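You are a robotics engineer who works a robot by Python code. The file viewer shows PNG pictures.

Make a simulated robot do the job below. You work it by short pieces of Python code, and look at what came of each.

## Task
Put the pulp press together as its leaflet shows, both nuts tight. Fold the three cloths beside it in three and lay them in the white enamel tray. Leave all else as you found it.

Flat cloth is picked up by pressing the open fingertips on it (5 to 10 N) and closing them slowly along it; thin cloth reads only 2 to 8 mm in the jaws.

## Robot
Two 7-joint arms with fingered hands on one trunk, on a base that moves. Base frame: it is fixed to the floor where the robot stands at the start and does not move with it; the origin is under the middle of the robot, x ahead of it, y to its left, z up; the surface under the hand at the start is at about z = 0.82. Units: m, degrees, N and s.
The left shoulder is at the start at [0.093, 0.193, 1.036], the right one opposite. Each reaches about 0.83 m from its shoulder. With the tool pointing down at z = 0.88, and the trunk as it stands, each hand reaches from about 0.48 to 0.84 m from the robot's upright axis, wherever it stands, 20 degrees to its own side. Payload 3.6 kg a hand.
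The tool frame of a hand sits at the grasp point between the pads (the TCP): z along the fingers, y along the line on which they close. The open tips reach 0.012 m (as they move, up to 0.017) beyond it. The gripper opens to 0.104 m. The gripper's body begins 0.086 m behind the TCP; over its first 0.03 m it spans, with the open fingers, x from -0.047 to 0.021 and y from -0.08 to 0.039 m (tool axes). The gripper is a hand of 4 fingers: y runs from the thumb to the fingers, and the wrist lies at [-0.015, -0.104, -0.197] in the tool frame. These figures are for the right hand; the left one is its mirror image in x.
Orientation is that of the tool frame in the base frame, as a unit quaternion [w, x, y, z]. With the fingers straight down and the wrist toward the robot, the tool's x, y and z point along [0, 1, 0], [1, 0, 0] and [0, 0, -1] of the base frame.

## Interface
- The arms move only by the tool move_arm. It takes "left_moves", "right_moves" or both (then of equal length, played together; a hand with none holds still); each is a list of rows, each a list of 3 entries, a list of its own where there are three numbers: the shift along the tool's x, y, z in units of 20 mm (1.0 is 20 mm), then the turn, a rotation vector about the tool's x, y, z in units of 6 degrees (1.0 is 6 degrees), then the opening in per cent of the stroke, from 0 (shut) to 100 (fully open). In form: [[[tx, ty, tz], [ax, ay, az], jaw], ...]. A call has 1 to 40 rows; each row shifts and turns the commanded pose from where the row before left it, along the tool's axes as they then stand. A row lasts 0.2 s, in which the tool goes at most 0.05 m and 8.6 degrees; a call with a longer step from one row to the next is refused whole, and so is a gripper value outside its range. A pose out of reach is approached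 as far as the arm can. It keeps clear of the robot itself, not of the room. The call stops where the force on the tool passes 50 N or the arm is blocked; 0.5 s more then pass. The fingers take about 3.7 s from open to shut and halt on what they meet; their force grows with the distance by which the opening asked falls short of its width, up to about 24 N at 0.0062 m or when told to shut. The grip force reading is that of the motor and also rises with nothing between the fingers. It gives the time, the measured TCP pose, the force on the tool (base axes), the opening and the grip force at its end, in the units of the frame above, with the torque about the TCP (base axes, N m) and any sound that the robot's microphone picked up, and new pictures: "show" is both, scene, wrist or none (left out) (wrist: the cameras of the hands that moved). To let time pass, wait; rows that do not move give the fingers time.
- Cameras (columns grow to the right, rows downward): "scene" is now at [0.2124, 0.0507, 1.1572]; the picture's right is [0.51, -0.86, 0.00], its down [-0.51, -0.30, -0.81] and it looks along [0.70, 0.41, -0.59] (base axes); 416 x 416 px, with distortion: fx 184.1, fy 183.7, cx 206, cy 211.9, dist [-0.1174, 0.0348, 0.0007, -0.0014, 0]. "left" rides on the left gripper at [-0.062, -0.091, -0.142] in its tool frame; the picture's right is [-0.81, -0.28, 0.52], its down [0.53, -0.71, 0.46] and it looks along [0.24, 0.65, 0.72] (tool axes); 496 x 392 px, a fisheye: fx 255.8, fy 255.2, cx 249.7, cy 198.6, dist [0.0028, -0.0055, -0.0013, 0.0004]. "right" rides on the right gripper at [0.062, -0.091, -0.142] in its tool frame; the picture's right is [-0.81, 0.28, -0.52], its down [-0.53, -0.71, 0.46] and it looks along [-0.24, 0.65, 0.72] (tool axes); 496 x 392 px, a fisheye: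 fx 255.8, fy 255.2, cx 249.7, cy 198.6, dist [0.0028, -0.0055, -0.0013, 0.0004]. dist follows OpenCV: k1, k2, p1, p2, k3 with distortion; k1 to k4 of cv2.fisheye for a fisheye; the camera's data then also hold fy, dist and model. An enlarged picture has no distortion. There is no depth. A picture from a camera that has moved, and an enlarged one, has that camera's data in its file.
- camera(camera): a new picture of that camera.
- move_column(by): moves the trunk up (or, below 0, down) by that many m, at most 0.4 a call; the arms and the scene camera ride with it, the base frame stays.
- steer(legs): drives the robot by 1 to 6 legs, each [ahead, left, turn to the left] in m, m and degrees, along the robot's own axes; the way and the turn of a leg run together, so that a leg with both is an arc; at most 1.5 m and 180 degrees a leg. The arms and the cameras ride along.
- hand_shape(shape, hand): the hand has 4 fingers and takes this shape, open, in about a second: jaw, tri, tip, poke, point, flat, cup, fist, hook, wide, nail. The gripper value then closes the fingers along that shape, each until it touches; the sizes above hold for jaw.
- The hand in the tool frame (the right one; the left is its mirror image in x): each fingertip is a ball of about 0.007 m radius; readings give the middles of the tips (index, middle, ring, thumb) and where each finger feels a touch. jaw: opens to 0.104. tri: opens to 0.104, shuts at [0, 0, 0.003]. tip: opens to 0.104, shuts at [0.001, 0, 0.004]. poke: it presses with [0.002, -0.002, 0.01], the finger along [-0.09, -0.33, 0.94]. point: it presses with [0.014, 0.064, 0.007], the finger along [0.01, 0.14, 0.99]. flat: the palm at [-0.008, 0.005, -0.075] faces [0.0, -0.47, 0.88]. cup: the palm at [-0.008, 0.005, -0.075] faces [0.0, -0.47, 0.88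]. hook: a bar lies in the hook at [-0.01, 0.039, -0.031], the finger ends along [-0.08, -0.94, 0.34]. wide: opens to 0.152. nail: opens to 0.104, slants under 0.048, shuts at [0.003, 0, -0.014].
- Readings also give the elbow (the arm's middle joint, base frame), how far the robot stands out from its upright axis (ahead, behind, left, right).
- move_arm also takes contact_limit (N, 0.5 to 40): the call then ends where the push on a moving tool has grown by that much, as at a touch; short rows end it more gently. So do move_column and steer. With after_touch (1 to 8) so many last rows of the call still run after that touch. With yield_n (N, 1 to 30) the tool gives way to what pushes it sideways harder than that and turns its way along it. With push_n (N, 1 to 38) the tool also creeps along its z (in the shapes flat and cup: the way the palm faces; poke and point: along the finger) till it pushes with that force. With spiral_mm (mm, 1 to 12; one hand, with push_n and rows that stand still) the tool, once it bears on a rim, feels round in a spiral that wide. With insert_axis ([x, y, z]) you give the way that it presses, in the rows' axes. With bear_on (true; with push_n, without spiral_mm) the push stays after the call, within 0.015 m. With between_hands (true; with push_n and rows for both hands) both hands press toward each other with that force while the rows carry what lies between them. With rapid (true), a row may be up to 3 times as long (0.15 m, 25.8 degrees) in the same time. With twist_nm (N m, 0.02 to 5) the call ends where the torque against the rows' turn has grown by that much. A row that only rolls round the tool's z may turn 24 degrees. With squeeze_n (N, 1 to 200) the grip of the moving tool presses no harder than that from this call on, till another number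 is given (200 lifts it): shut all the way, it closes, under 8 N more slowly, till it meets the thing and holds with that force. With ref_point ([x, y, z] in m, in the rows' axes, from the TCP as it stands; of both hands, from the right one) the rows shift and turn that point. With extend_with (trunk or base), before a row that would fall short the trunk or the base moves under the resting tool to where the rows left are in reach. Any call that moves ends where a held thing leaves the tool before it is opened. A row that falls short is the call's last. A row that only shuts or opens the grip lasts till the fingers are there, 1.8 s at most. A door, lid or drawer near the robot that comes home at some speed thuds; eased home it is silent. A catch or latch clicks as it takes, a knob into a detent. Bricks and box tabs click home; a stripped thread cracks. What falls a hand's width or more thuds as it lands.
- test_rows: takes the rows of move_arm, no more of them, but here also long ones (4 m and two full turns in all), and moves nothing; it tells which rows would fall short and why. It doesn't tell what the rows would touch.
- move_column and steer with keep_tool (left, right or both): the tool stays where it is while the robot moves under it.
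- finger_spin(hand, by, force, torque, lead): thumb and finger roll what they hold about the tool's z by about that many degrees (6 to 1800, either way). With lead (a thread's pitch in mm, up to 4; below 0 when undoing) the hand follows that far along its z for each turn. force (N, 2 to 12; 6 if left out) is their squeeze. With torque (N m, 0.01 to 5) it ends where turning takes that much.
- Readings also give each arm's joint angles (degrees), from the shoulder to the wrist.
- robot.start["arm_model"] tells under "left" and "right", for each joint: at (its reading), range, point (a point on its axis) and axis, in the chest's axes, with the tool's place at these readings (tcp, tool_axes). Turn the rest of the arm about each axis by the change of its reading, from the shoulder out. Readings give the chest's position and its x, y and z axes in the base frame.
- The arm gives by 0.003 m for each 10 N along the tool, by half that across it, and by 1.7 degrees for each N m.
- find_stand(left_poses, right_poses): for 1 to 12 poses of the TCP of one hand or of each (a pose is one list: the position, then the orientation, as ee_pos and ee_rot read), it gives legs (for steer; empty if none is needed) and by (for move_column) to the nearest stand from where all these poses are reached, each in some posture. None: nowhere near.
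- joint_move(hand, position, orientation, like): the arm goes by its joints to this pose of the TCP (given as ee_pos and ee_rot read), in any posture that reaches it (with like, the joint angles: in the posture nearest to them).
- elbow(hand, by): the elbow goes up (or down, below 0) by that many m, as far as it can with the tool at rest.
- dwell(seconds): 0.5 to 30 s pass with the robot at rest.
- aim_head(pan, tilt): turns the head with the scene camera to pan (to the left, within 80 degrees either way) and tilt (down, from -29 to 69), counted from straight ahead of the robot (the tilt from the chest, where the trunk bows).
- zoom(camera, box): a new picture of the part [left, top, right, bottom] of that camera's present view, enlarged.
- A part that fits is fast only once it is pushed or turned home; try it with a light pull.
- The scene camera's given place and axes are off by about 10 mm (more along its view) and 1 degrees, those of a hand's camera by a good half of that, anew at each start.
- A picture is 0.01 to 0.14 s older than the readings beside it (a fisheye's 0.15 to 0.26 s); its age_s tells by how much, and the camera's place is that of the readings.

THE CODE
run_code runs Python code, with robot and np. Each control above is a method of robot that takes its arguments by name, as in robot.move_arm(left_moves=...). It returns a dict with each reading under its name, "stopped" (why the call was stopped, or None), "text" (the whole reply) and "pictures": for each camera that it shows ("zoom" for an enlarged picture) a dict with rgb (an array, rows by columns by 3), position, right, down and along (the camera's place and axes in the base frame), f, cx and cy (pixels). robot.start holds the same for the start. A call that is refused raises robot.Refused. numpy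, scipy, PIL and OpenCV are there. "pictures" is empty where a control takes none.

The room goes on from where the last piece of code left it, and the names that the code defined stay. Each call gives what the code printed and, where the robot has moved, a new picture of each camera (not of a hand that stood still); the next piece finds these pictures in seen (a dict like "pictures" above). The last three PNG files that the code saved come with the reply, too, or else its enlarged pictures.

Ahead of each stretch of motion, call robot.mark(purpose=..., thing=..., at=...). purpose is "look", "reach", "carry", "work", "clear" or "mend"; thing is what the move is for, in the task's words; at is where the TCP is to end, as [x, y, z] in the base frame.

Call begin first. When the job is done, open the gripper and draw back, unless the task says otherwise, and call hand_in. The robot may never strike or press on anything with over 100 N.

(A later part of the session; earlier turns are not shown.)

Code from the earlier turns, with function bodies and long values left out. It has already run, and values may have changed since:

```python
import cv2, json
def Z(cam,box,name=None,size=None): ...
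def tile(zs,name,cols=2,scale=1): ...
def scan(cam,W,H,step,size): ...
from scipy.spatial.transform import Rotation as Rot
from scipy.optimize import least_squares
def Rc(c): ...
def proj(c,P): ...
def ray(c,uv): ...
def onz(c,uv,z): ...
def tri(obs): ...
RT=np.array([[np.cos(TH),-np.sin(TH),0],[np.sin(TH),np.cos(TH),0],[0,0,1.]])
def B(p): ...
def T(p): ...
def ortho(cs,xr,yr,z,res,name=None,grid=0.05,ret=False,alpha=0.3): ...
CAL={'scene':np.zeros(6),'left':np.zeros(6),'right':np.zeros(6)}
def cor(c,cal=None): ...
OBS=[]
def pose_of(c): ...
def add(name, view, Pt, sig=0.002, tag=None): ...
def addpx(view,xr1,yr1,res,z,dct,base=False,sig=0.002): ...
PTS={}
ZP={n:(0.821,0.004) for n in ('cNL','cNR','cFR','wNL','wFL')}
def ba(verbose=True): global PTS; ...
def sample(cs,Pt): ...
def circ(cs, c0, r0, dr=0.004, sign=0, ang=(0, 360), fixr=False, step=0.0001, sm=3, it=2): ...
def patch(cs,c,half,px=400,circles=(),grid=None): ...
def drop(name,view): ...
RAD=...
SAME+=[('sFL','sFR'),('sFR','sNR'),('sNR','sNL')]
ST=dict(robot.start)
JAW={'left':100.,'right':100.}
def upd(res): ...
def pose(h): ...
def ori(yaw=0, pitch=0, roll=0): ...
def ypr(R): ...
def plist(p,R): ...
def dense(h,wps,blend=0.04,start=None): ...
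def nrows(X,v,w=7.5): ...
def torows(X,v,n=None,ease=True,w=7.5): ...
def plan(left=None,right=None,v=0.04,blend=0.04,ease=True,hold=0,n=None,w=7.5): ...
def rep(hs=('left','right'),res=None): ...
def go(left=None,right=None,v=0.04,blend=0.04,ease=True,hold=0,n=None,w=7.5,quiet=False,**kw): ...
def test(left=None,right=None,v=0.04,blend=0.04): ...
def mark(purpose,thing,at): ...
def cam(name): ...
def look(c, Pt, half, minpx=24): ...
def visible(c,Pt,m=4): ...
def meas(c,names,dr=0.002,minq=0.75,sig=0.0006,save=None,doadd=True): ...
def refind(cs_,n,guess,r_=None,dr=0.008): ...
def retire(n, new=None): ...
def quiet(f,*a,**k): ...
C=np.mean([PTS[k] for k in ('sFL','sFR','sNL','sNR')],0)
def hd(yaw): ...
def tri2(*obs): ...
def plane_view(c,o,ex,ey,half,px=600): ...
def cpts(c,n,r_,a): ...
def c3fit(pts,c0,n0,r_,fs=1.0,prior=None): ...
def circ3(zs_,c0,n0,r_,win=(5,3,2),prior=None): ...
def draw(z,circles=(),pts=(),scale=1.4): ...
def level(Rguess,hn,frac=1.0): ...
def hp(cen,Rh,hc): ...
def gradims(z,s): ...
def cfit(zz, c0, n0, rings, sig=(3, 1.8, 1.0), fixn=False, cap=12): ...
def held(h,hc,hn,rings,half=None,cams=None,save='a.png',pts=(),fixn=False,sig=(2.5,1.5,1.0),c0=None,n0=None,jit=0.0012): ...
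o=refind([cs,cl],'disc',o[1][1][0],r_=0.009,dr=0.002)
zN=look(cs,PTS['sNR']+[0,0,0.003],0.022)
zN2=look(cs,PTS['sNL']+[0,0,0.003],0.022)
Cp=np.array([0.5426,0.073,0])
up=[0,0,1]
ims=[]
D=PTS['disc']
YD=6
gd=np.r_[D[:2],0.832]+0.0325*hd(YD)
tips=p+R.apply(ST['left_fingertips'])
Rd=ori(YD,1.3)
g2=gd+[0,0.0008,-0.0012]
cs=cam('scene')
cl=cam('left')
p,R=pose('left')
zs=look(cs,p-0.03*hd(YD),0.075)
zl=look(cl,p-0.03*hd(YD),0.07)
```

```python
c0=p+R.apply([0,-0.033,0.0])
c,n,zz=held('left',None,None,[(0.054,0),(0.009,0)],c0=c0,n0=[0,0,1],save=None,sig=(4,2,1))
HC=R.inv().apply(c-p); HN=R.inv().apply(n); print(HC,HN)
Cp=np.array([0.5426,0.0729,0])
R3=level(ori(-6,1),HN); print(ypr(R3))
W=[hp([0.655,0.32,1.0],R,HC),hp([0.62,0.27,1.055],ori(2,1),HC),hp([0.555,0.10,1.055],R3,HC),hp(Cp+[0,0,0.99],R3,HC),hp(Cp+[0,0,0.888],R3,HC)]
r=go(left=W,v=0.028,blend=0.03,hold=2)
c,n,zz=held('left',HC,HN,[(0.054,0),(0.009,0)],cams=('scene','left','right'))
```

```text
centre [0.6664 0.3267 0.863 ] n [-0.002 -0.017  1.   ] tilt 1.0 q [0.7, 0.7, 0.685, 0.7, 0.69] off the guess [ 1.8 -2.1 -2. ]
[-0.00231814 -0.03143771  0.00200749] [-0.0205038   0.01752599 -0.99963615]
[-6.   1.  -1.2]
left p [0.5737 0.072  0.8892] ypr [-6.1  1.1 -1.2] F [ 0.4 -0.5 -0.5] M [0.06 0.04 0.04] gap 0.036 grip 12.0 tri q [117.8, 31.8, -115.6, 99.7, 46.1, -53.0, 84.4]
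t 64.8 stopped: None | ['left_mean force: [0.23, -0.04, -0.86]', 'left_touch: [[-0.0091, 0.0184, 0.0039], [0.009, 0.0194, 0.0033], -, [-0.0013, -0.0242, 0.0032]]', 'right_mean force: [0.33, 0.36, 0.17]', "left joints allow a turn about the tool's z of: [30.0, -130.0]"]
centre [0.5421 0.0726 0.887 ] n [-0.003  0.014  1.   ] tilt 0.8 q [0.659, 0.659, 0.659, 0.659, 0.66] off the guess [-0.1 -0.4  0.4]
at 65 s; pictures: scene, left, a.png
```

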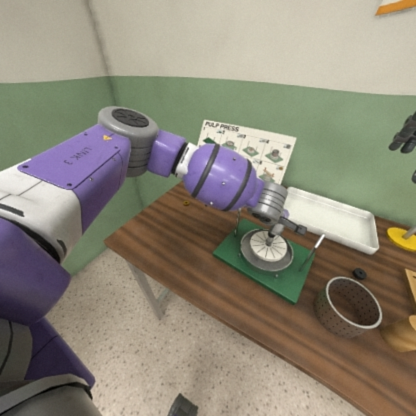

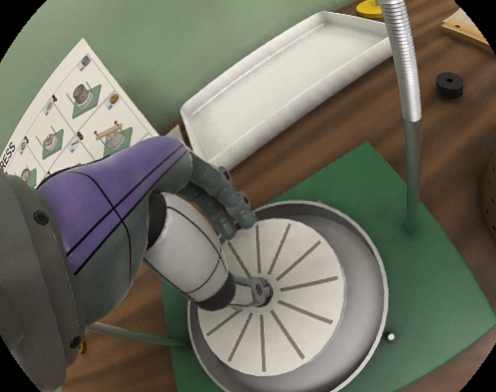

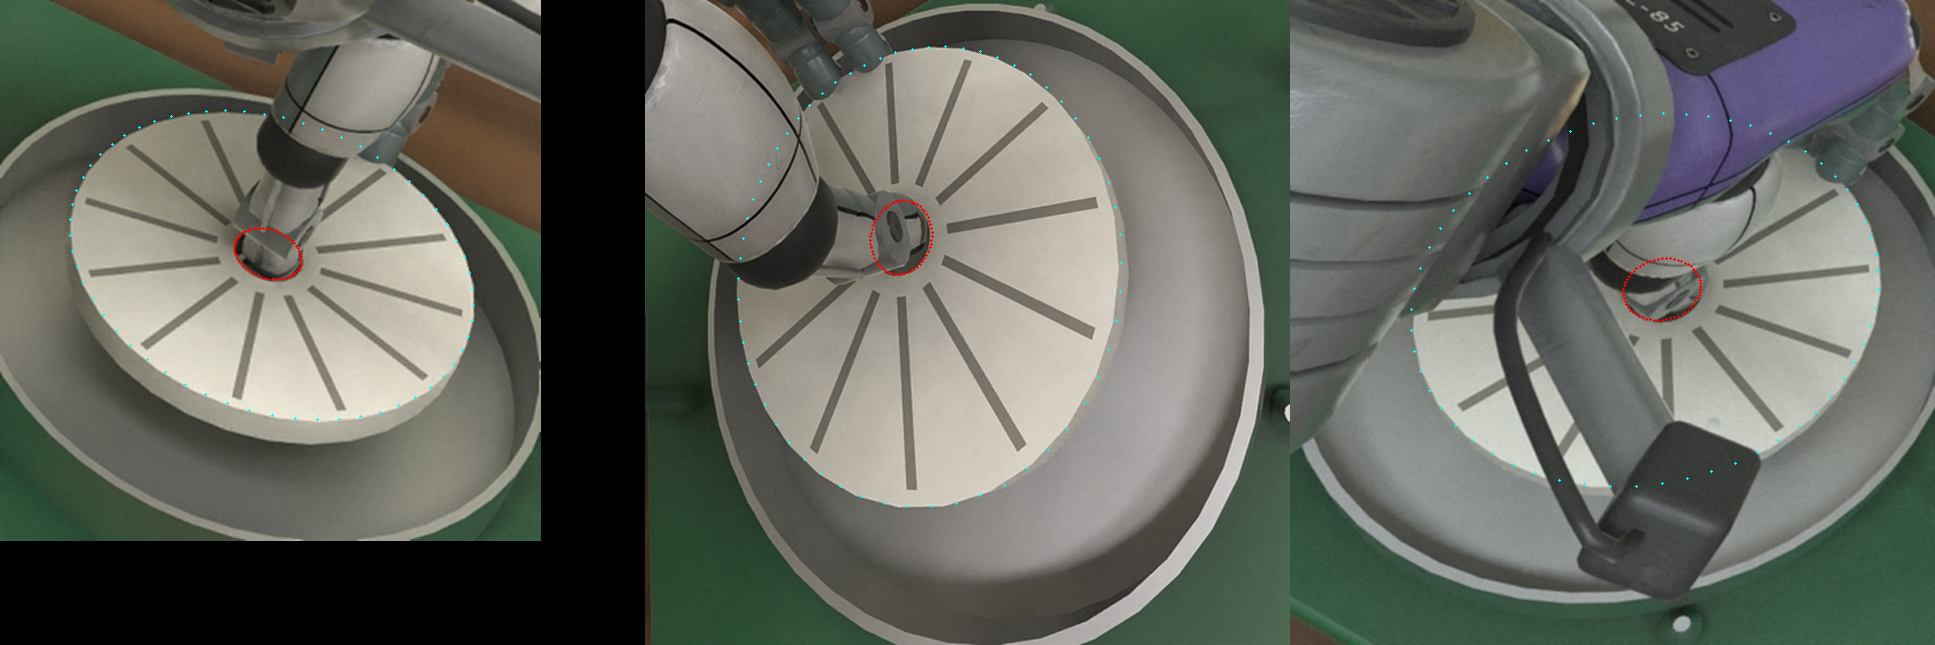

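```python
p,R=pose('left'); d=np.r_[Cp[:2]-c[:2],0]
r=go(left=[(p+d+[0,0,-0.012],),(p+d+[0,0,-0.031],)],v=0.006,blend=0.002,contact_limit=3)
p,R=pose('left'); print(p+R.apply(HC))
c,n,zz=held('left',HC,HN,[(0.054,0),(0.009,0)],cams=('scene','left'))
```

```text
left p [0.5738 0.0724 0.8665] ypr [-6.1  1.1 -1.2] F [-0.3 -0.2 -0.2] M [ 0.   -0.05  0.01] gap 0.0357 grip 12.2 tri q [115.9, 30.9, -117.0, 98.0, 43.3, -51.4, 86.4]
t 66.8 stopped: stopped in row 7 (left hand): the force on the tool changed by as much as was asked; the commanded pose now lies on the row's line, as far along as the tool got | ['left_touch: [[-0.0092, 0.0171, 0.0045], [0.0092, 0.0186, 0.0044], -, [-0.0011, -0.0247, 0.0044]]', "left joints allow a turn about the tool's z of: [30.0, -120.0]", "stopped in row 7 (left hand): the force on the tool changed by as much as was asked; the commanded pose now lies on the row's line, as far along as the tool got"]
[0.54233053 0.07339365 0.8639573 ]
centre [0.542  0.0733 0.8637] n [-0.002  0.021  1.   ] tilt 1.2 q [0.74, 0.74, 0.713, 0.74, 0.74] off the guess [-0.3 -0.1 -0.2]
at 67 s; pictures: scene, left, a.png
```

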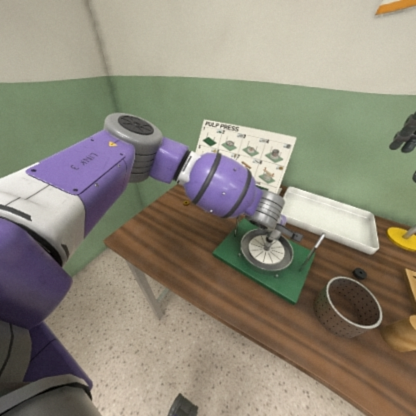

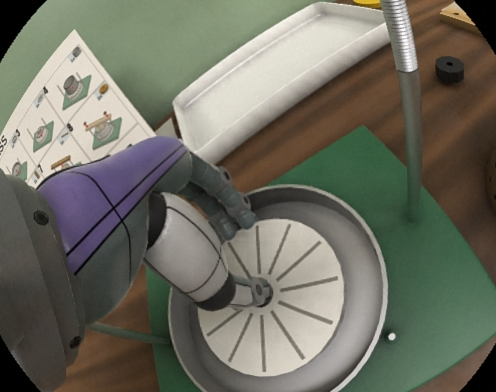

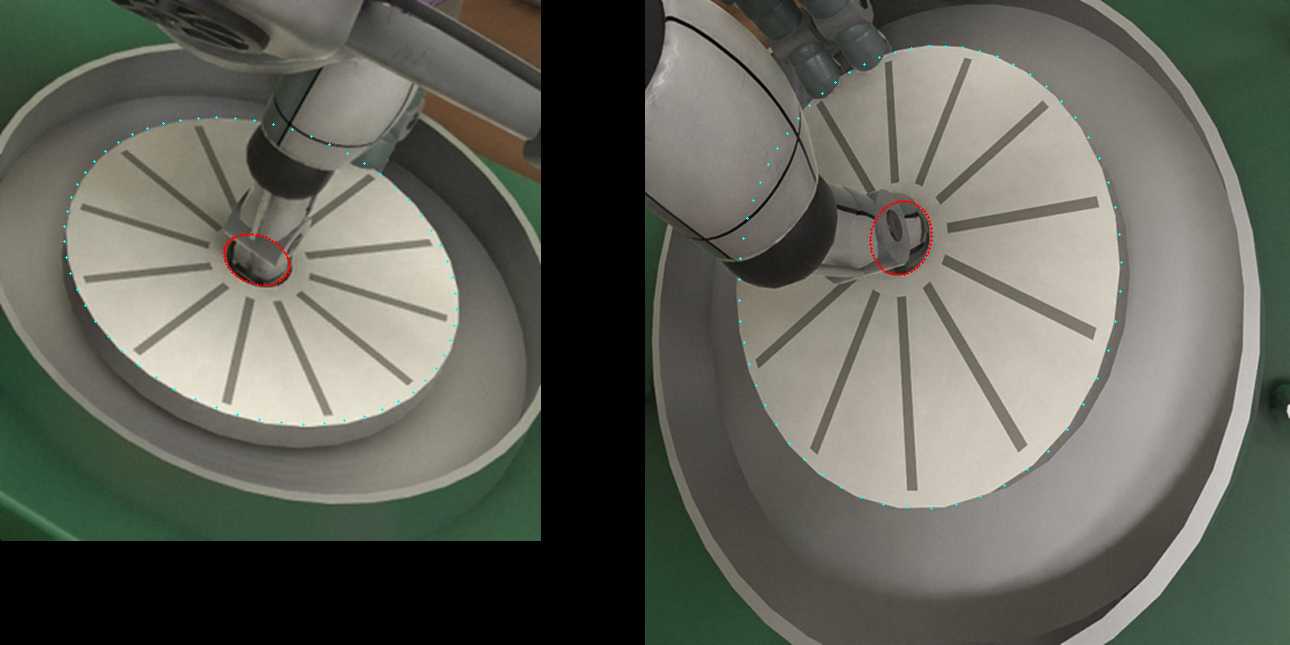

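```python
mark('clear','drain disc',p+[0,0,0.04])
r=go(left=[(None,None,46)],n=1,hold=1,squeeze_n=200)
p,R=pose('left')
K=PTS['basket']; YB=20; Rb=ori(YB,18)
gb=np.r_[K[:2],0.882]-0.0577*hd(YB)+0.012*Rb.apply([1,0,0])
WL=[(p+[0,0,0.05],),([0.56,0.085,1.06],ori(-6,0)),([0.50,0.30,1.08],ori(-10,0))]
WR=[([0.44,-0.17,1.06],ori(15,10),45),(gb+[0,0,0.045],Rb,16)]
t=test(left=WL,right=WR+[(gb,)],blend=0.03)
if 'every row' in t['text']:
    mark('reach','perforated basket',gb)
    r=go(left=WL,right=WR,blend=0.03,v=0.03,hold=2)
    c,n,zz=held('left',None,None,[(0.054,0),(0.009,0)],cams=('scene','left'),c0=Cp+[0,0,0.855],n0=[0,0,1],half=0.09)
```

```text
left p [0.5731 0.0724 0.867 ] ypr [-6.   1.1 -1. ] F [-2.5  0.1  1.6] M [ 0.01 -0.07  0.01] gap 0.0486 grip 0.1 tri q [115.9, 31.0, -117.0, 98.2, 43.2, -51.5, 86.5]
t 68.2 stopped: None | ['left_mean force: [-1.31, -0.46, 0.91]', 'left_touch: [-, [0.0091, 0.0456, -0.0006], -, -]', 'right_mean force: [0.32, 0.03, 0.46]', "left joints allow a turn about the tool's z of: [30.0, -120.0]"]
13 rows: right hand would fall short: row 8, 9, 10, 11 (row 8: joint 4 at its end (1 is at the shoulder); short by 0.012 m and 1.0 degrees; another posture of the arm reaches the last pose; with extend_with the robot looks for a place from which the rows are in reach)
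left fingertips at the last pose, as now bent (base frame): [[0.389, 0.459, 1.076], [0.388, 0.477, 1.077], [0.347, 0.485, 1.136], [0.327, 0.455, 1.077]]
right fingertips at the last pose, as now bent (base frame): [[0.482, 0.037, 0.897], [0.494, 0.025, 0.896], [0.505, 0.011, 0.9], [0.402, -0.042, 0.862]]
at 68 s; pictures: scene, left
```

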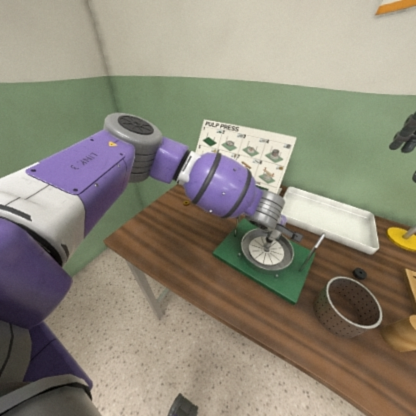

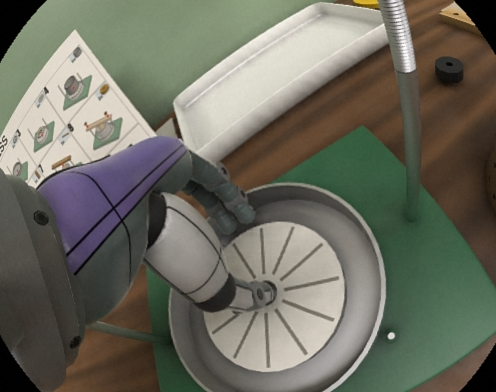

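```python
YB=42; Rb=ori(YB,18)
gb=np.r_[K[:2],0.882]-0.0577*hd(YB)+0.012*Rb.apply([1,0,0])
WR=[([0.45,-0.19,1.08],ori(32,8),45),(gb+[0,0,0.045],Rb,16)]
t=test(left=WL,right=WR+[(gb,),(gb+[0,0,0.06],),(gb+[0.025,0.01,0.21],),([0.495,0.05,1.095],ori(28,20)),([0.495,0.05,0.905],)],blend=0.03)
if 'every row' in t['text']:
    mark('reach','perforated basket',gb)
    r=go(left=WL,right=WR,blend=0.03,v=0.03,hold=2)
    c,n,zz=held('left',None,None,[(0.054,0),(0.009,0)],cams=('scene','left'),c0=Cp+[0,0,0.855],n0=[0,0,1],half=0.09)
```

```text
27 rows: right hand would fall short: row 26, 27 (row 26: joint 5 at its end (1 is at the shoulder); short by 0.02 m and 0.0 degrees; another posture of the arm reaches the last pose; with extend_with the robot looks for a place from which the rows are in reach)
left fingertips at the last pose, as now bent (base frame): [[0.39, 0.459, 1.076], [0.388, 0.477, 1.077], [0.347, 0.485, 1.137], [0.327, 0.456, 1.078]]
right fingertips at the last pose, as now bent (base frame): [[0.475, 0.272, 0.921], [0.489, 0.262, 0.921], [0.501, 0.25, 0.925], [0.408, 0.185, 0.882]]
at 68 s; pictures: scene
```

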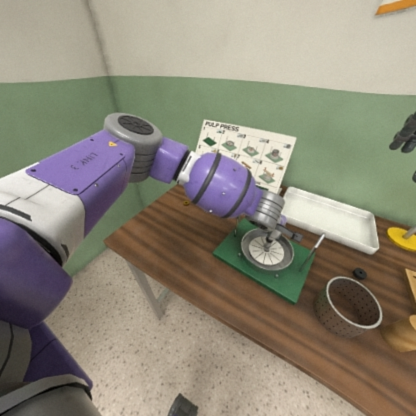

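```python
AM=robot.start['arm_model']
def chest():
    A=np.array(ST['chest axes'],float); u,s,vt=np.linalg.svd(A); return np.array(ST['chest position'],float),(u@vt)
def fk(h,q,full=False):
    m=AM[h]; Rr=np.eye(3); t=np.zeros(3); pts=[];axs=[]
    for i in range(7):
        a=np.array(m['axis'][i],float); a/=np.linalg.norm(a); c_=np.array(m['point'][i],float)
        pts.append(Rr@c_+t); axs.append(Rr@a)
        Ri=Rot.from_rotvec(a*np.radians(q[i]-m['at'][i])).as_matrix()
        t=Rr@(c_-Ri@c_)+t; Rr=Rr@Ri
    cp,A=chest()
    tw=lambda x:T(cp+x@A)
    Rt=Rot.from_matrix(RT.T@A.T@Rr@np.array(m['tool_axes']).T)
    P=tw(Rr@np.array(m['tcp'])+t)
    return (P,Rt,np.array([tw(x) for x in pts])) if full else (P,Rt)
for h in ('left','right'):
    P,Rt,J=fk(h,ST[h+'_joint angles'],True); print(h,P-pose(h)[0],ypr(Rt),ypr(pose(h)[1]),np.round(J[[1,3,5]],3))
def iks(h,P,Rt,n=40,seed=0,show=True):
    rg=np.array(AM[h]['range']); rs=np.random.RandomState(seed); sol=[]
    for k in range(n):
        q0=rg[:,0]+(rg[:,1]-rg[:,0])*rs.uniform(0.15,0.85,7)
        f=lambda q:(lambda F:np.r_[(F[0]-P)*100,(F[1].inv()*Rt).as_rotvec()*20])(fk(h,q))
        s=least_squares(f,q0,bounds=(rg[:,0]+2,rg[:,1]-2),max_nfev=40)
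        if np.linalg.norm(s.fun)<0.05: sol.append((s.x,fk(h,s.x,True)[2][3],np.min(np.minimum(s.x-rg[:,0],rg[:,1]-s.x))))
    sol.sort(key=lambda s:(np.sign(s[0][5]),s[1][2]))
    if show:
        for q,e,m in sol: print(np.round(q).astype(int),'elbow',np.round(e,2),'margin',round(m))
    return sol
print(ST['right_joint angles'])
print('pick');_=iks('right',gb,Rb,14)
print('place');_=iks('right',np.array([0.495,0.05,0.905]),ori(28,20),14)
```

```text
left [-0.00011698  0.00063929 -0.00026153] [-6.1  1.1 -1.1] [-6.   1.1 -1. ] [[0.063 0.192 1.201]
 [0.344 0.33  1.191]
 [0.467 0.103 1.062]]
right [-0.00006586  0.00002174 -0.0002806 ] [ 0.   0.1 -0.1] [-0.1  0.1  0.1] [[ 0.062 -0.193  1.201]
 [ 0.322 -0.339  1.297]
 [ 0.382 -0.083  1.419]]
[133.4, 32.8, -70.1, 107.5, -102.6, 103.4, -109.7]
pick
[ 21   7  20 128  53 -88 -42] elbow [ 0.07 -0.24  0.89] margin 16
[ 15  35   5 128  61 -62 -25] elbow [ 0.04 -0.38  0.95] margin 16
[ 14  50  -3 128  62 -48 -16] elbow [ 0.05 -0.43  1.  ] margin 16
[ 24  70 -24 128  57 -29   3] elbow [ 0.09 -0.48  1.08] margin 16
[ 32  74 -34 128  53 -24   9] elbow [ 0.1  -0.49  1.11] margin 16
[ 68  80 -75 128  38 -17  30] elbow [ 0.12 -0.5   1.15] margin 16
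[ 106   80 -117  128 -162   14 -127] elbow [ 0.14 -0.5   1.18] margin 2
place
[ 38   1 -32 117   2 -71   7] elbow [ 0.16 -0.18  0.9 ] margin 24
[ 31 -13 -22 117  -1 -71 -10] elbow [ 0.12 -0.11  0.9 ] margin 10
[ 42   7 -37 117   3 -71  16] elbow [ 0.18 -0.22  0.91] margin 27
[ 43   8 -38 117   4 -70  16] elbow [ 0.18 -0.22  0.91] margin 27
[ 53  18 -50 117   6 -69  33] elbow [ 0.22 -0.27  0.94] margin 27
[ 59  22 -57 117   7 -68  41] elbow [ 0.24 -0.29  0.96] margin 27
[ 64  25 -63 117   8 -67  47] elbow [ 0.26 -0.3   0.98] margin 27
[ 103   29 -106  117   10  -61   88] elbow [ 0.34 -0.32  1.13] margin 27
at 68 s; pictures: none, as the robot has not moved
```

```python
r=go(left=WL,blend=0.03,v=0.035)
Pw=np.array([0.44,-0.205,1.06]); Rw=ori(38,12)
sol=iks('right',Pw,Rw,12)
good=[s for s in sol if s[0][5]<0]; q=min(good,key=lambda s:abs(s[1][2]-1.1))[0]; print(q)
mark('reach','perforated basket',gb)
pl=plist(Pw,Rw)
r=upd(robot.joint_move(hand='right',position=pl[:3],orientation=pl[3:],like=[float(x) for x in q])); rep(res=r)
WR=[(gb+[0,0,0.045],Rb,16)]
t=test(right=WR+[(gb,),(gb+[0,0,0.06],),(gb+[0.025,0.01,0.21],),([0.495,0.05,1.095],ori(28,20)),([0.495,0.05,0.905],)],blend=0.03)
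c,n,zz=held('left',None,None,[(0.054,0),(0.009,0)],cams=('scene','left'),c0=Cp+[0,0,0.855],n0=[0,0,1],half=0.09)
```

```text
left p [0.5012 0.2994 1.0805] ypr [-9.9 -0.2 -0.1] F [0.3 0.1 0.2] M [-0.01  0.05  0.  ] gap 0.0477 grip 0.0 tri q [144.5, 75.6, -108.8, 114.5, 82.0, -63.6, 32.0]
t 71.5 stopped: None | ["left joints allow a turn about the tool's z of: [180.0, -160.0]"]
[  53   25   13  132   61 -111   -5] elbow [ 0.22 -0.33  0.97] margin 4
[ 50  51   1 132  73 -86   6] elbow [ 0.17 -0.43  1.03] margin 12
[ 57  74 -19 132  80 -61  12] elbow [ 0.14 -0.49  1.13] margin 12
[ 67  79 -31 132  81 -56  13] elbow [ 0.13 -0.5   1.16] margin 12
[ 14 130  -2 132 112  -5   1] elbow [ 0.13 -0.43  1.39] margin 12
[  13  136   -4  132 -143   -2 -102] elbow [ 0.14 -0.41  1.41] margin 11
[ 13 135  -4 132  23   2  92] elbow [ 0.14 -0.41  1.41] margin 12
[ 13 136  -4 132  42   3  73] elbow [ 0.14 -0.41  1.41] margin 11
[168 -20 139 132 104  76  41] elbow [ 0.26 -0.1   1.43] margin 2
[ 57.33405854  73.94531609 -18.76283528 132.14973837  79.93682673 -61.45904664  11.6679875 ]
left p [0.5013 0.2996 1.0797] ypr [-9.9 -0.3 -0.1] F [ 0.4 -0.1 -0.1] M [-0.    0.05  0.  ] gap 0.0477 grip 0.1 tri q [144.1, 75.5, -109.1, 114.4, 81.7, -63.3, 32.2]
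right p [ 0.4396 -0.2049  1.0602] ypr [37.8 12.3 -0.1] F [ 0.2 -0.1  0.5] M [-0.04  0.07  0.02] gap 0.1038 grip 0.0 jaw q [56.0, 74.1, -18.2, 132.3, 79.5, -60.8, 11.8]
t 75.6 stopped: None | []
22 rows: every row is in reach
right fingertips at the last pose, as now bent (base frame): [[0.473, 0.272, 0.921], [0.487, 0.262, 0.92], [0.5, 0.25, 0.924], [0.406, 0.184, 0.882]]
centre [0.5445 0.0725 0.8553] n [-0.003 -0.002  1.   ] tilt 0.2 q [0.999, 0.999, 0.999, 0.999, 0.999] off the guess [ 1.9 -0.4  0.3]
at 76 s; pictures: scene, right, left, a.png
```

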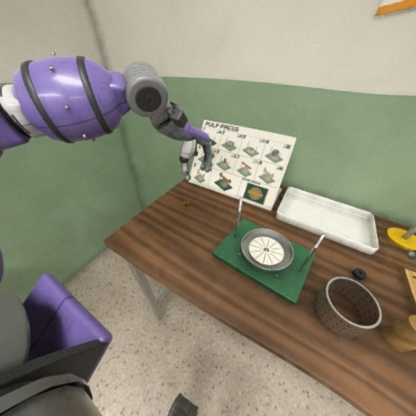

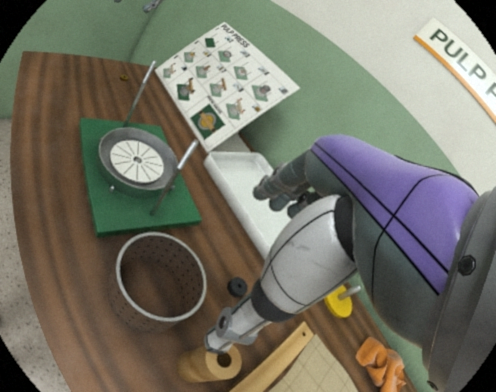

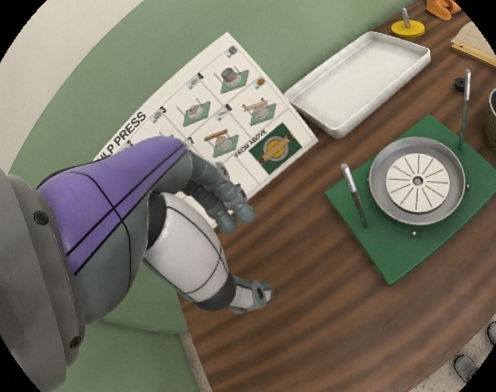

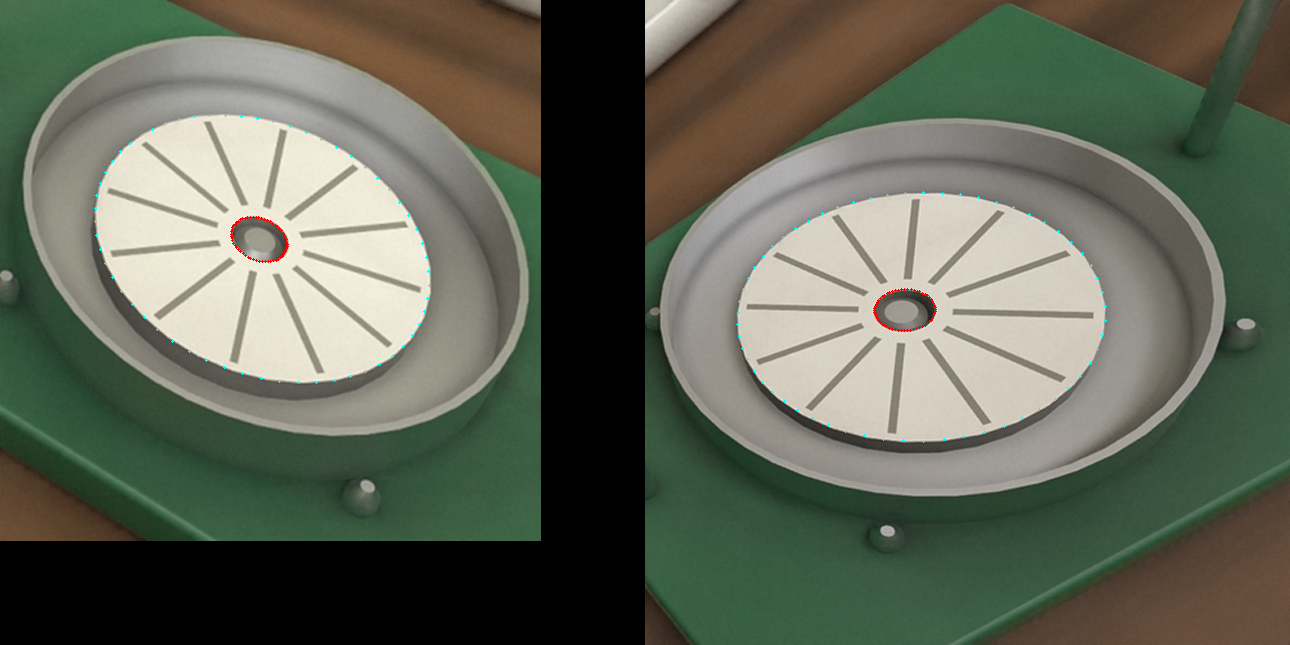

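```python
DISC=c.copy()
cr=cam('right'); meas(cr,['basket','spacer','nut1'],dr=0.004,doadd=False)
r=go(right=[(gb+[0,0,0.06],Rb,18),(gb+[0,0,0.035],Rb,16)],v=0.02,blend=0.02,quiet=True)
r=go(right=[(gb,Rb,16)],v=0.012,contact_limit=5)
if not r['stopped']:
    r=go(right=[(None,None,0)],n=1,hold=1); print(ST['right_fingertips'])
    mark('carry','perforated basket',[0.495,0.05,0.907])
    p,R=pose('right')
    r=go(right=[(p+[0,0,0.045],)],v=0.012,hold=2); print(ST['right_fingertips'])
cs=cam('scene'); cr=cam('right'); cl=cam('left'); p,R=pose('right'); k=K+[0,0,0.02]
zz=[look(c_,k,0.1) for c_ in (cs,cr,cl)]
tile(zz,'a.png',3,1.3)
```

```text
right basket d [-2.7  1.7] (0.05759, 0.53, 120) BAD
right spacer d [-1.9  1.7] (0.00996, 0.48, 120) BAD
right nut1 d [-0.   0.3] (0.00464, 0.52, 120) BAD
right p [ 0.4184 -0.1865  0.8821] ypr [42.1 18.4 -0.2] F [ 0.5 -0.3  0.6] M [-0.05  0.09  0.07] gap 0.0162 grip 0.0 jaw q [24.9, 71.4, -26.1, 127.5, 55.6, -26.6, 4.1]
t 80.0 stopped: None | ["right joints allow a turn about the tool's z of: [130.0, 0.0]"]
right p [ 0.4185 -0.1867  0.8817] ypr [42.2 18.3 -0.1] F [ 0.7 -0.3  0.7] M [-0.06  0.16  0.15] gap 0.0003 grip 17.0 jaw q [25.1, 71.3, -26.2, 127.5, 55.7, -26.8, 3.9]
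t 81.7 stopped: None | ['left_mean force: [0.19, 0.16, 0.18]', 'right_mean force: [0.78, 0.21, 0.9]', 'right_touch: [[0.0062, 0.0022, 0.0023], [-0.0095, 0.0004, 0.0022], [-0.0287, 0.0039, -0.0019], [0.0002, -0.0017, 0.0037]]', "right joints allow a turn about the tool's z of: [130.0, 0.0]"]
[[0.0047, 0.0065, 0.0041], [-0.0107, 0.004, 0.0026], [-0.0269, 0.0091, -0.0006], [0.0012, -0.0065, 0.0024]]
right p [ 0.4189 -0.1868  0.9272] ypr [42.1 18.2  0. ] F [ 0.5 -0.2 -2.1] M [-0.08  0.18  0.05] gap 0.0 grip 23.9 jaw q [27.5, 76.2, -22.5, 132.1, 59.8, -30.0, 7.9]
t 83.6 stopped: None | ['left_mean force: [0.14, 0.14, 0.16]', 'right_mean force: [0.43, -0.03, -2.03]', 'right_touch: [[0.0057, 0.0042, 0.0018], [-0.0101, -0.0015, 0.0011], [-0.0281, 0.0028, -0.0013], [-0.0004, -0.0023, 0.0044]]', "right joints allow a turn about the tool's z of: [40.0, 0.0]"]
[[0.0049, 0.0076, 0.0041], [-0.0107, 0.004, 0.0026], [-0.0277, 0.0066, 0.0005], [0.0005, -0.0058, 0.0028]]
at 84 s; pictures: scene, right, a.png
```

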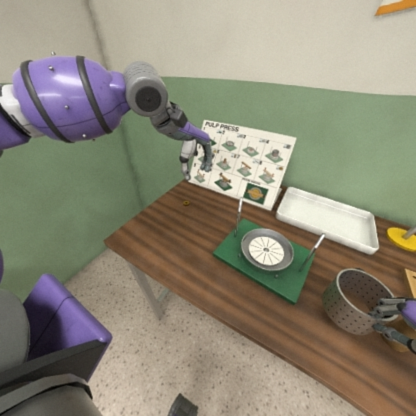

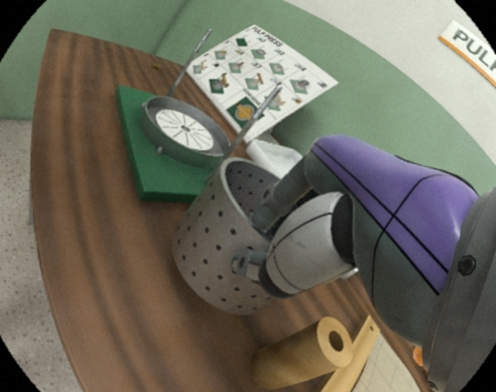

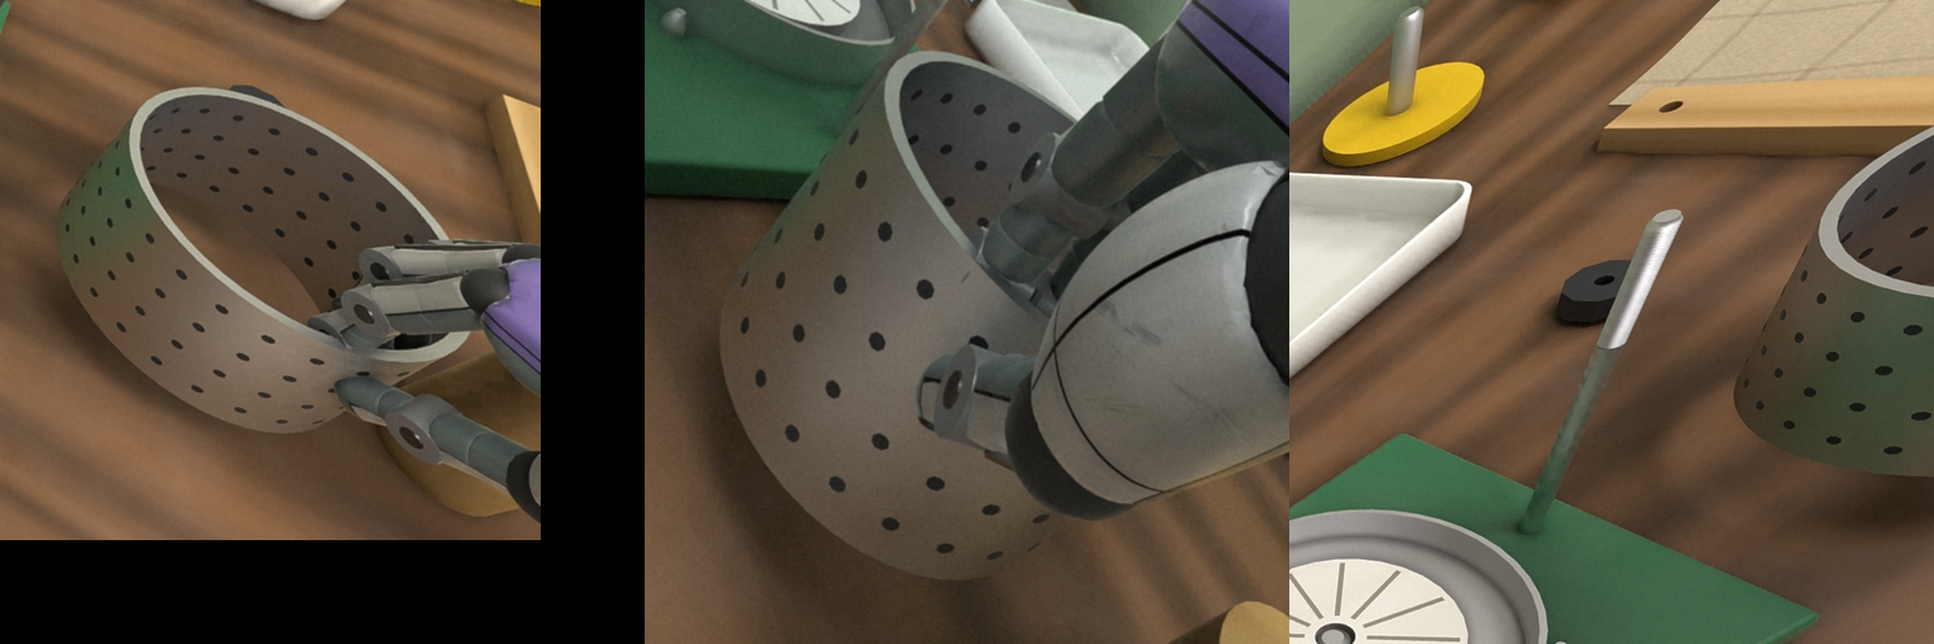

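```python
ps=np.array([(130,125),(150,97),(195,87),(260,100),(330,135),(400,190),(440,235),(145,190),(190,252),(260,310),(330,345),(420,362),(465,335)])/1.3
pr=(np.array([(885,85),(900,60),(935,50),(1000,70),(1060,105),(895,150),(930,215),(975,265)])-[645,0])/1.3
pl=(np.array([(1820,230),(1835,195),(1880,155),(1930,128),(1835,265),(1880,287),(1930,297)])-[1290,0])/1.3
c,n,e=c3fit([(zz[0],ps),(zz[2],pl)],K+[0,0,0.04],[0,0,1],0.06,3); print(c,n,np.round(e,1))
BR=[(0.0598,0),(0.0556,0)]
c,n,q_=cfit([zz[0],zz[2]],c,n,BR,sig=(1.8,1.0)); print(c,n,q_,np.degrees(np.arccos(n[2])))
print(cfit([zz[1]],c,n,BR,sig=(4,2,1.0)))
HC=R.inv().apply(c-p); HN=R.inv().apply(n); print(HC,HN)
tile([draw(z,[(c,n,0.0598),(c-0.08*n,n,0.0598)],(),1.3) for z in zz],'a.png',3)
PTS['disc2']=DISC.copy(); RAD['disc2']=0.009
tile([patch([look(cr,PTS[k],0.03)],PTS[k],0.02,300,[RAD[k]]) for k in ('disc2','spacer','sNR','rodR','rodL','barN')],'b.png',6)
```

```text
[ 0.47393463 -0.1622476   0.94068676] [0.06452764 0.01237349 0.99783921] [-0.4 -0.6 -0.2  0.   0.9  1.4  0.8  1.3  0.5 -0.1  0.7 -0.7 -0.5  2.1 -0.2 -2.3 -2.   0.2 -0.9 -1.2]
[ 0.47433535 -0.16298454  0.9406442 ] [0.05091462 0.03385294 0.99812909] 0.59 3.5053535808922964
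(array([ 0.47392479, -0.15808783,  0.94653578]), array([0.01826828, 0.08795719, 0.99595673]), 0.477)
[-0.01944634  0.05843386  0.00504365] [-0.00832121  0.36917491 -0.92932268]
at 84 s; pictures: a.png, b.png
```

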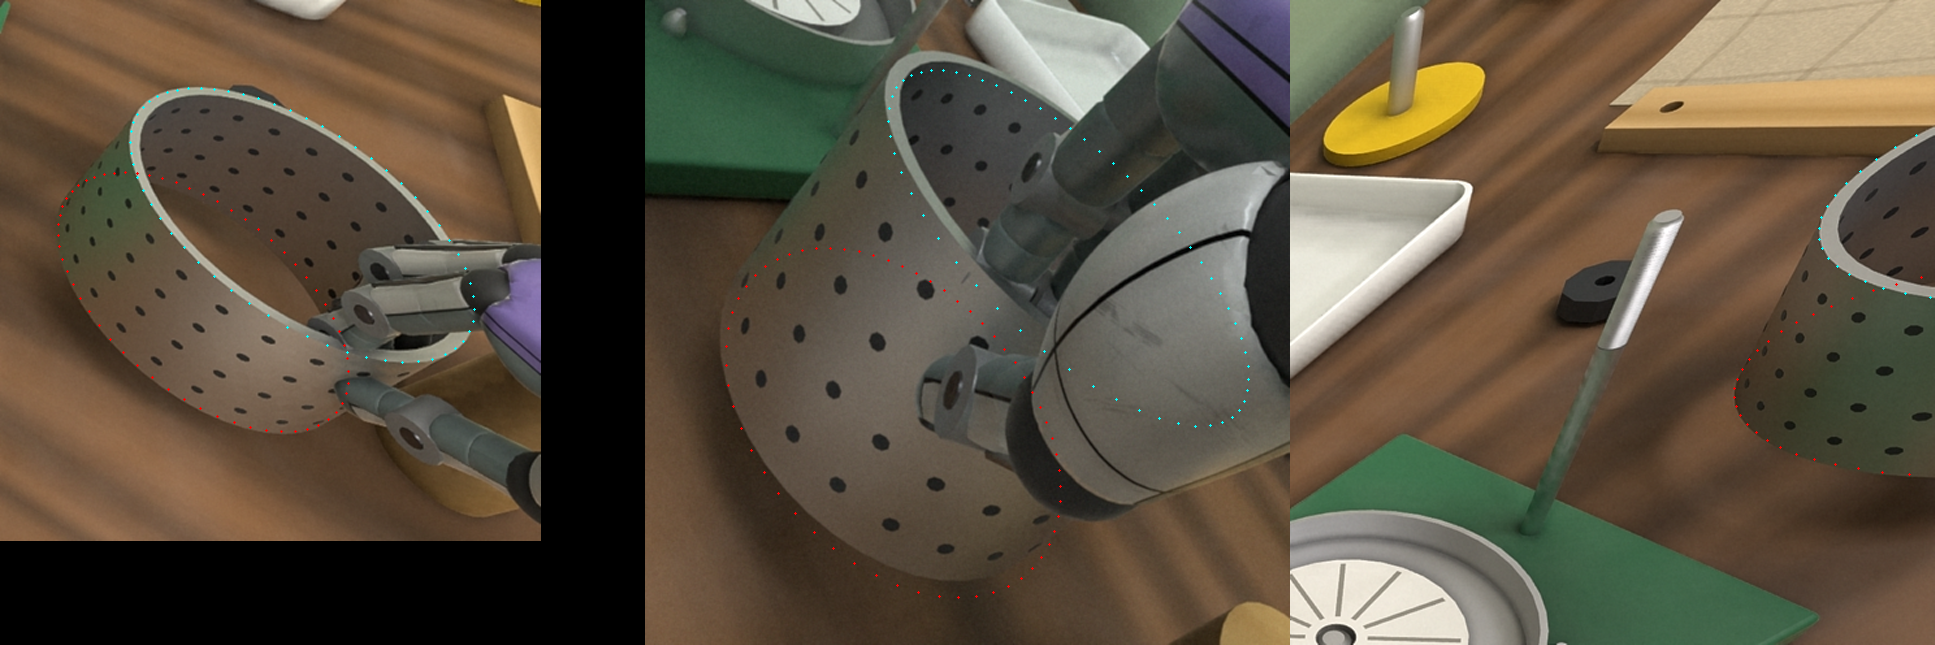

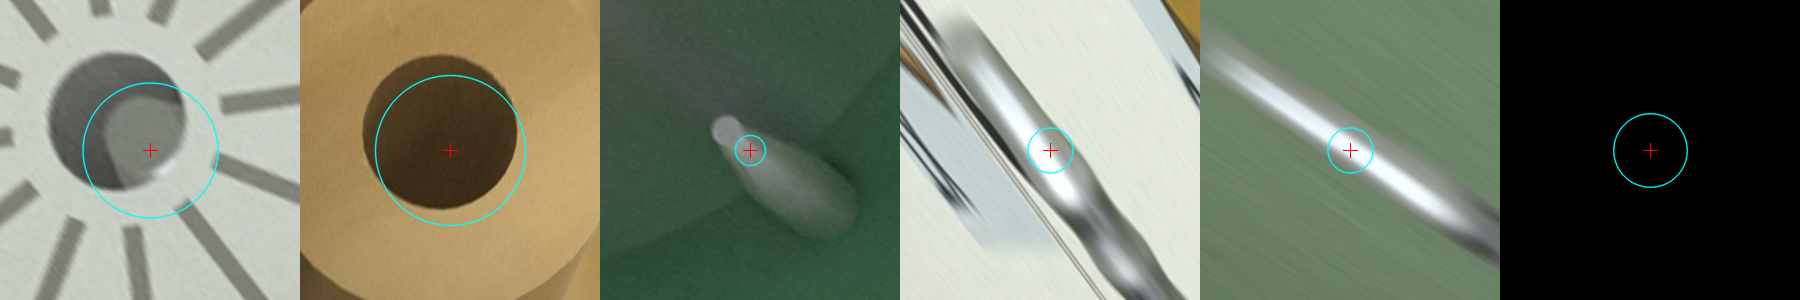

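```python
from scipy.sparse import lil_matrix
def ba(verbose=True):
    names=sorted({o[0] for o in OBS}); cams=['scene','left','right']; idx={n:i for i,n in enumerate(names)}
    keys=sorted({(o[1],)+tuple(np.round(o[2],3)) for o in OBS}); kid={k:i for i,k in enumerate(keys)}; nv=len(keys); npt=len(names)
    x0=np.concatenate([CAL[c] for c in cams]+[PTS.get(n,np.array([0.6,0,0.84])) for n in names]+[np.zeros(6*nv)])
    ci=np.array([cams.index(o[1]) for o in OBS]); pi=np.array([idx[o[0]] for o in OBS]); vi=np.array([kid[(o[1],)+tuple(np.round(o[2],3))] for o in OBS])
    O=np.array([o[2] for o in OBS]);R=np.array([o[3] for o in OBS]);D=np.array([o[4] for o in OBS]);S=np.array([o[5] for o in OBS])
    vs=np.array([[.0002]*3+[.0004]*3 if k[0]=='scene' else [.0007]*3+[.002]*3 for k in keys])
    def rr(x):
        cal=x[:18].reshape(3,6); P=x[18:18+3*npt].reshape(-1,3); V=x[18+3*npt:].reshape(-1,6); cv=cal[ci]+V[vi]
        q=np.einsum('nij,nj->ni',R,B(P)[pi]-O)-cv[:,:3]
        q=Rot.from_rotvec(cv[:,3:]).apply(q)
        return q/np.linalg.norm(q,axis=1)[:,None]-D,np.linalg.norm(q,axis=1)
    def f(x):
        cal=x[:18].reshape(3,6); P=x[18:18+3*npt].reshape(-1,3); V=x[18+3*npt:].reshape(-1,6)
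        res=[(rr(x)[0]/S[:,None]).ravel(),(V/vs).ravel()]
        res.append((cal/np.array([[.007,.007,.01,.012,.012,.012],[.004,.004,.005,.007,.007,.007],[.004,.004,.005,.007,.007,.007]])).ravel())
        res.append([(P[idx[n],2]-z)/s for n,(z,s) in ZP.items() if n in idx])
        res.append([(P[idx[a],2]-P[idx[b],2])/0.0005 for a,b in SAME if a in idx and b in idx])
        res.append((P[:,2]-0.85)/0.2)
        return np.concatenate(res)
    s=least_squares(f,x0,loss='soft_l1',f_scale=2.0,x_scale=0.001)
    for i,c in enumerate(cams): CAL[c]=s.x[6*i:6*i+6].copy()
    PTS.update({n:s.x[18+3*i:21+3*i].copy() for n,i in idx.items()})
    e,dist=rr(s.x); e=np.linalg.norm(e,axis=1)*dist*1000
    sd=np.sqrt(np.diag(np.linalg.pinv(s.jac.T@s.jac))); V=s.x[18+3*npt:].reshape(-1,6)
    if verbose:
        for i,c in enumerate(cams): print(c,np.round(CAL[c][:3]*1000,1),np.round(np.degrees(CAL[c][3:]),2),'sd',np.round(sd[6*i:6*i+3]*1000,1))
        print('views',[(k[0][0],round(float(np.linalg.norm(v[:3])*1000),1),round(float(np.degrees(np.linalg.norm(v[3:]))),2)) for k,v in zip(keys,V)])
        for n,i in idx.items():
            if verbose is True or n in verbose: print(n,np.round(PTS[n],4),'sd',np.round(sd[18+3*i:21+3*i]*1000,1),'res',[(OBS[k][1][0],round(e[k],1)) for k in range(len(OBS)) if OBS[k][0]==n])
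retire('basket')
s_=0.04/300; new=[]
for k,(u,v) in (('disc2',(117,121)),('spacer',(140,132)),('sNR',(127,130))):
    g_=PTS[k]+[(150-v)*s_,(150-u)*s_,0]; z=look(cr,g_,0.02); f=circ([z],g_,RAD[k],dr=0.001,it=3); print(k,f); new.append((k,z,f[0]))
for k,z,g_ in new: add(k,[z],g_,0.0006)
meas(cs,['disc2'],dr=0.003); meas(cl,['disc2','sNR','sNL','rodL','rodR','barF','yellow'],dr=0.002)
ZP['cNL']=(0.8205,0.002)
ba(['disc2','spacer','rodL','rodR','yellow','barF','barN','nut1','wL','wR'])
tile([look(cr,PTS[k],0.02) for k in ('rodL','rodR')]+[look(cl,PTS[k],0.012) for k in ('rodL','rodR')],'a.png',4)
```

```text
disc2 (array([0.54832251, 0.07698473, 0.8552864 ]), 0.00916, 0.93, 120)
spacer (array([ 0.47671485, -0.28230671,  0.90982131]), 0.01029, 1.0, 120)
sNR (array([0.47861669, 0.02099298, 0.85207323]), 0.00207, 0.95, 120)
scene disc2 d [ 0.2 -0.1] (0.0091, 1.0, 120) ok
left disc2 d [ 0.2 -0.2] (0.00914, 1.0, 120) ok
left sNR d [0.4 0.4] (0.00201, 1.0, 120) ok
left sNL d [0.4 0.2] (0.00199, 1.0, 120) ok
left rodL d [0.6 0.8] (0.00304, 0.89, 120) ok
left rodR d [0.8 0.2] (0.00299, 0.95, 120) ok
left barF d [0.7 0.8] (0.00496, 0.93, 120) ok
left yellow d [0.1 1. ] (0.05419, 0.93, 120) ok
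scene [-11.6   6.8  -3.5] [-0.42 -0.34  0.03] sd [0.5 1.4 1. ]
left [ 1.3 -2.6 -1. ] [-0.39 -0.12  0.59] sd [1.2 1.4 1.2]
right [ 2.9 -3.6  8.6] [-0.48 -0.12  0.35] sd [1.3 1.2 1.1]
views [('l', 0.2, 0.02), ('l', 0.1, 0.04), ('l', 0.3, 0.04), ('l', 0.4, 0.04), ('r', 0.5, 0.08), ('r', 0.5, 0.11), ('r', 0.7, 0.09), ('s', 0.0, 0.0), ('s', 0.0, 0.0), ('s', 0.1, 0.01), ('s', 0.0, 0.0), ('s', 0.0, 0.01)]
barF [ 0.6971 -0.36    0.8357] sd [1.5 1.7 1.5] res [('s', 0.1), ('s', 0.1), ('l', 0.0), ('r', 0.1), ('s', 0.1), ('l', 0.1)]
barN [ 0.4729 -0.3601  0.8358] sd [1.1 1.3 1.5] res [('s', 0.0), ('s', 0.1), ('r', 0.1), ('s', 0.0)]
disc2 [0.5429 0.0743 0.8556] sd [0.9 1.2 1.6] res [('r', 0.0), ('s', 0.0), ('l', 0.0)]
nut1 [ 0.6236 -0.2096  0.8388] sd [1.1 1.4 1.5] res [('s', 0.0), ('s', 0.0), ('l', 0.1), ('r', 0.0), ('s', 0.1), ('r', 0.0)]
rodL [0.5537 0.1854 1.0079] sd [1.1 1.3 1.6] res [('s', 0.6), ('l', 0.3), ('l', 0.0)]
rodR [ 0.5311 -0.0376  1.0079] sd [0.9 1.1 1.6] res [('s', 0.3), ('l', 0.3), ('r', 0.2), ('s', 0.1), ('l', 0.2)]
spacer [ 0.4746 -0.2814  0.9098] sd [0.9 1.1 1.5] res [('s', 0.0), ('s', 0.1), ('l', 0.1), ('r', 0.0), ('s', 0.0), ('r', 0.1), ('r', 0.0)]
wL [0.6288 0.4464 0.8278] sd [1.6 1.7 1.8] res [('s', 0.0), ('l', 0.1), ('s', 0.0), ('s', 0.1), ('r', 0.2)]
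wR [ 0.7723 -0.6393  0.8278] sd [2.8 3.2 1.8] res [('s', 0.2), ('s', 0.1), ('l', 0.1)]
yellow [ 0.8901 -0.3724  0.8321] sd [2.1 2.2 1.5] res [('s', 0.1), ('s', 0.1), ('l', 0.1), ('r', 0.0), ('s', 0.1), ('l', 0.2)]
at 84 s; pictures: a.png
```

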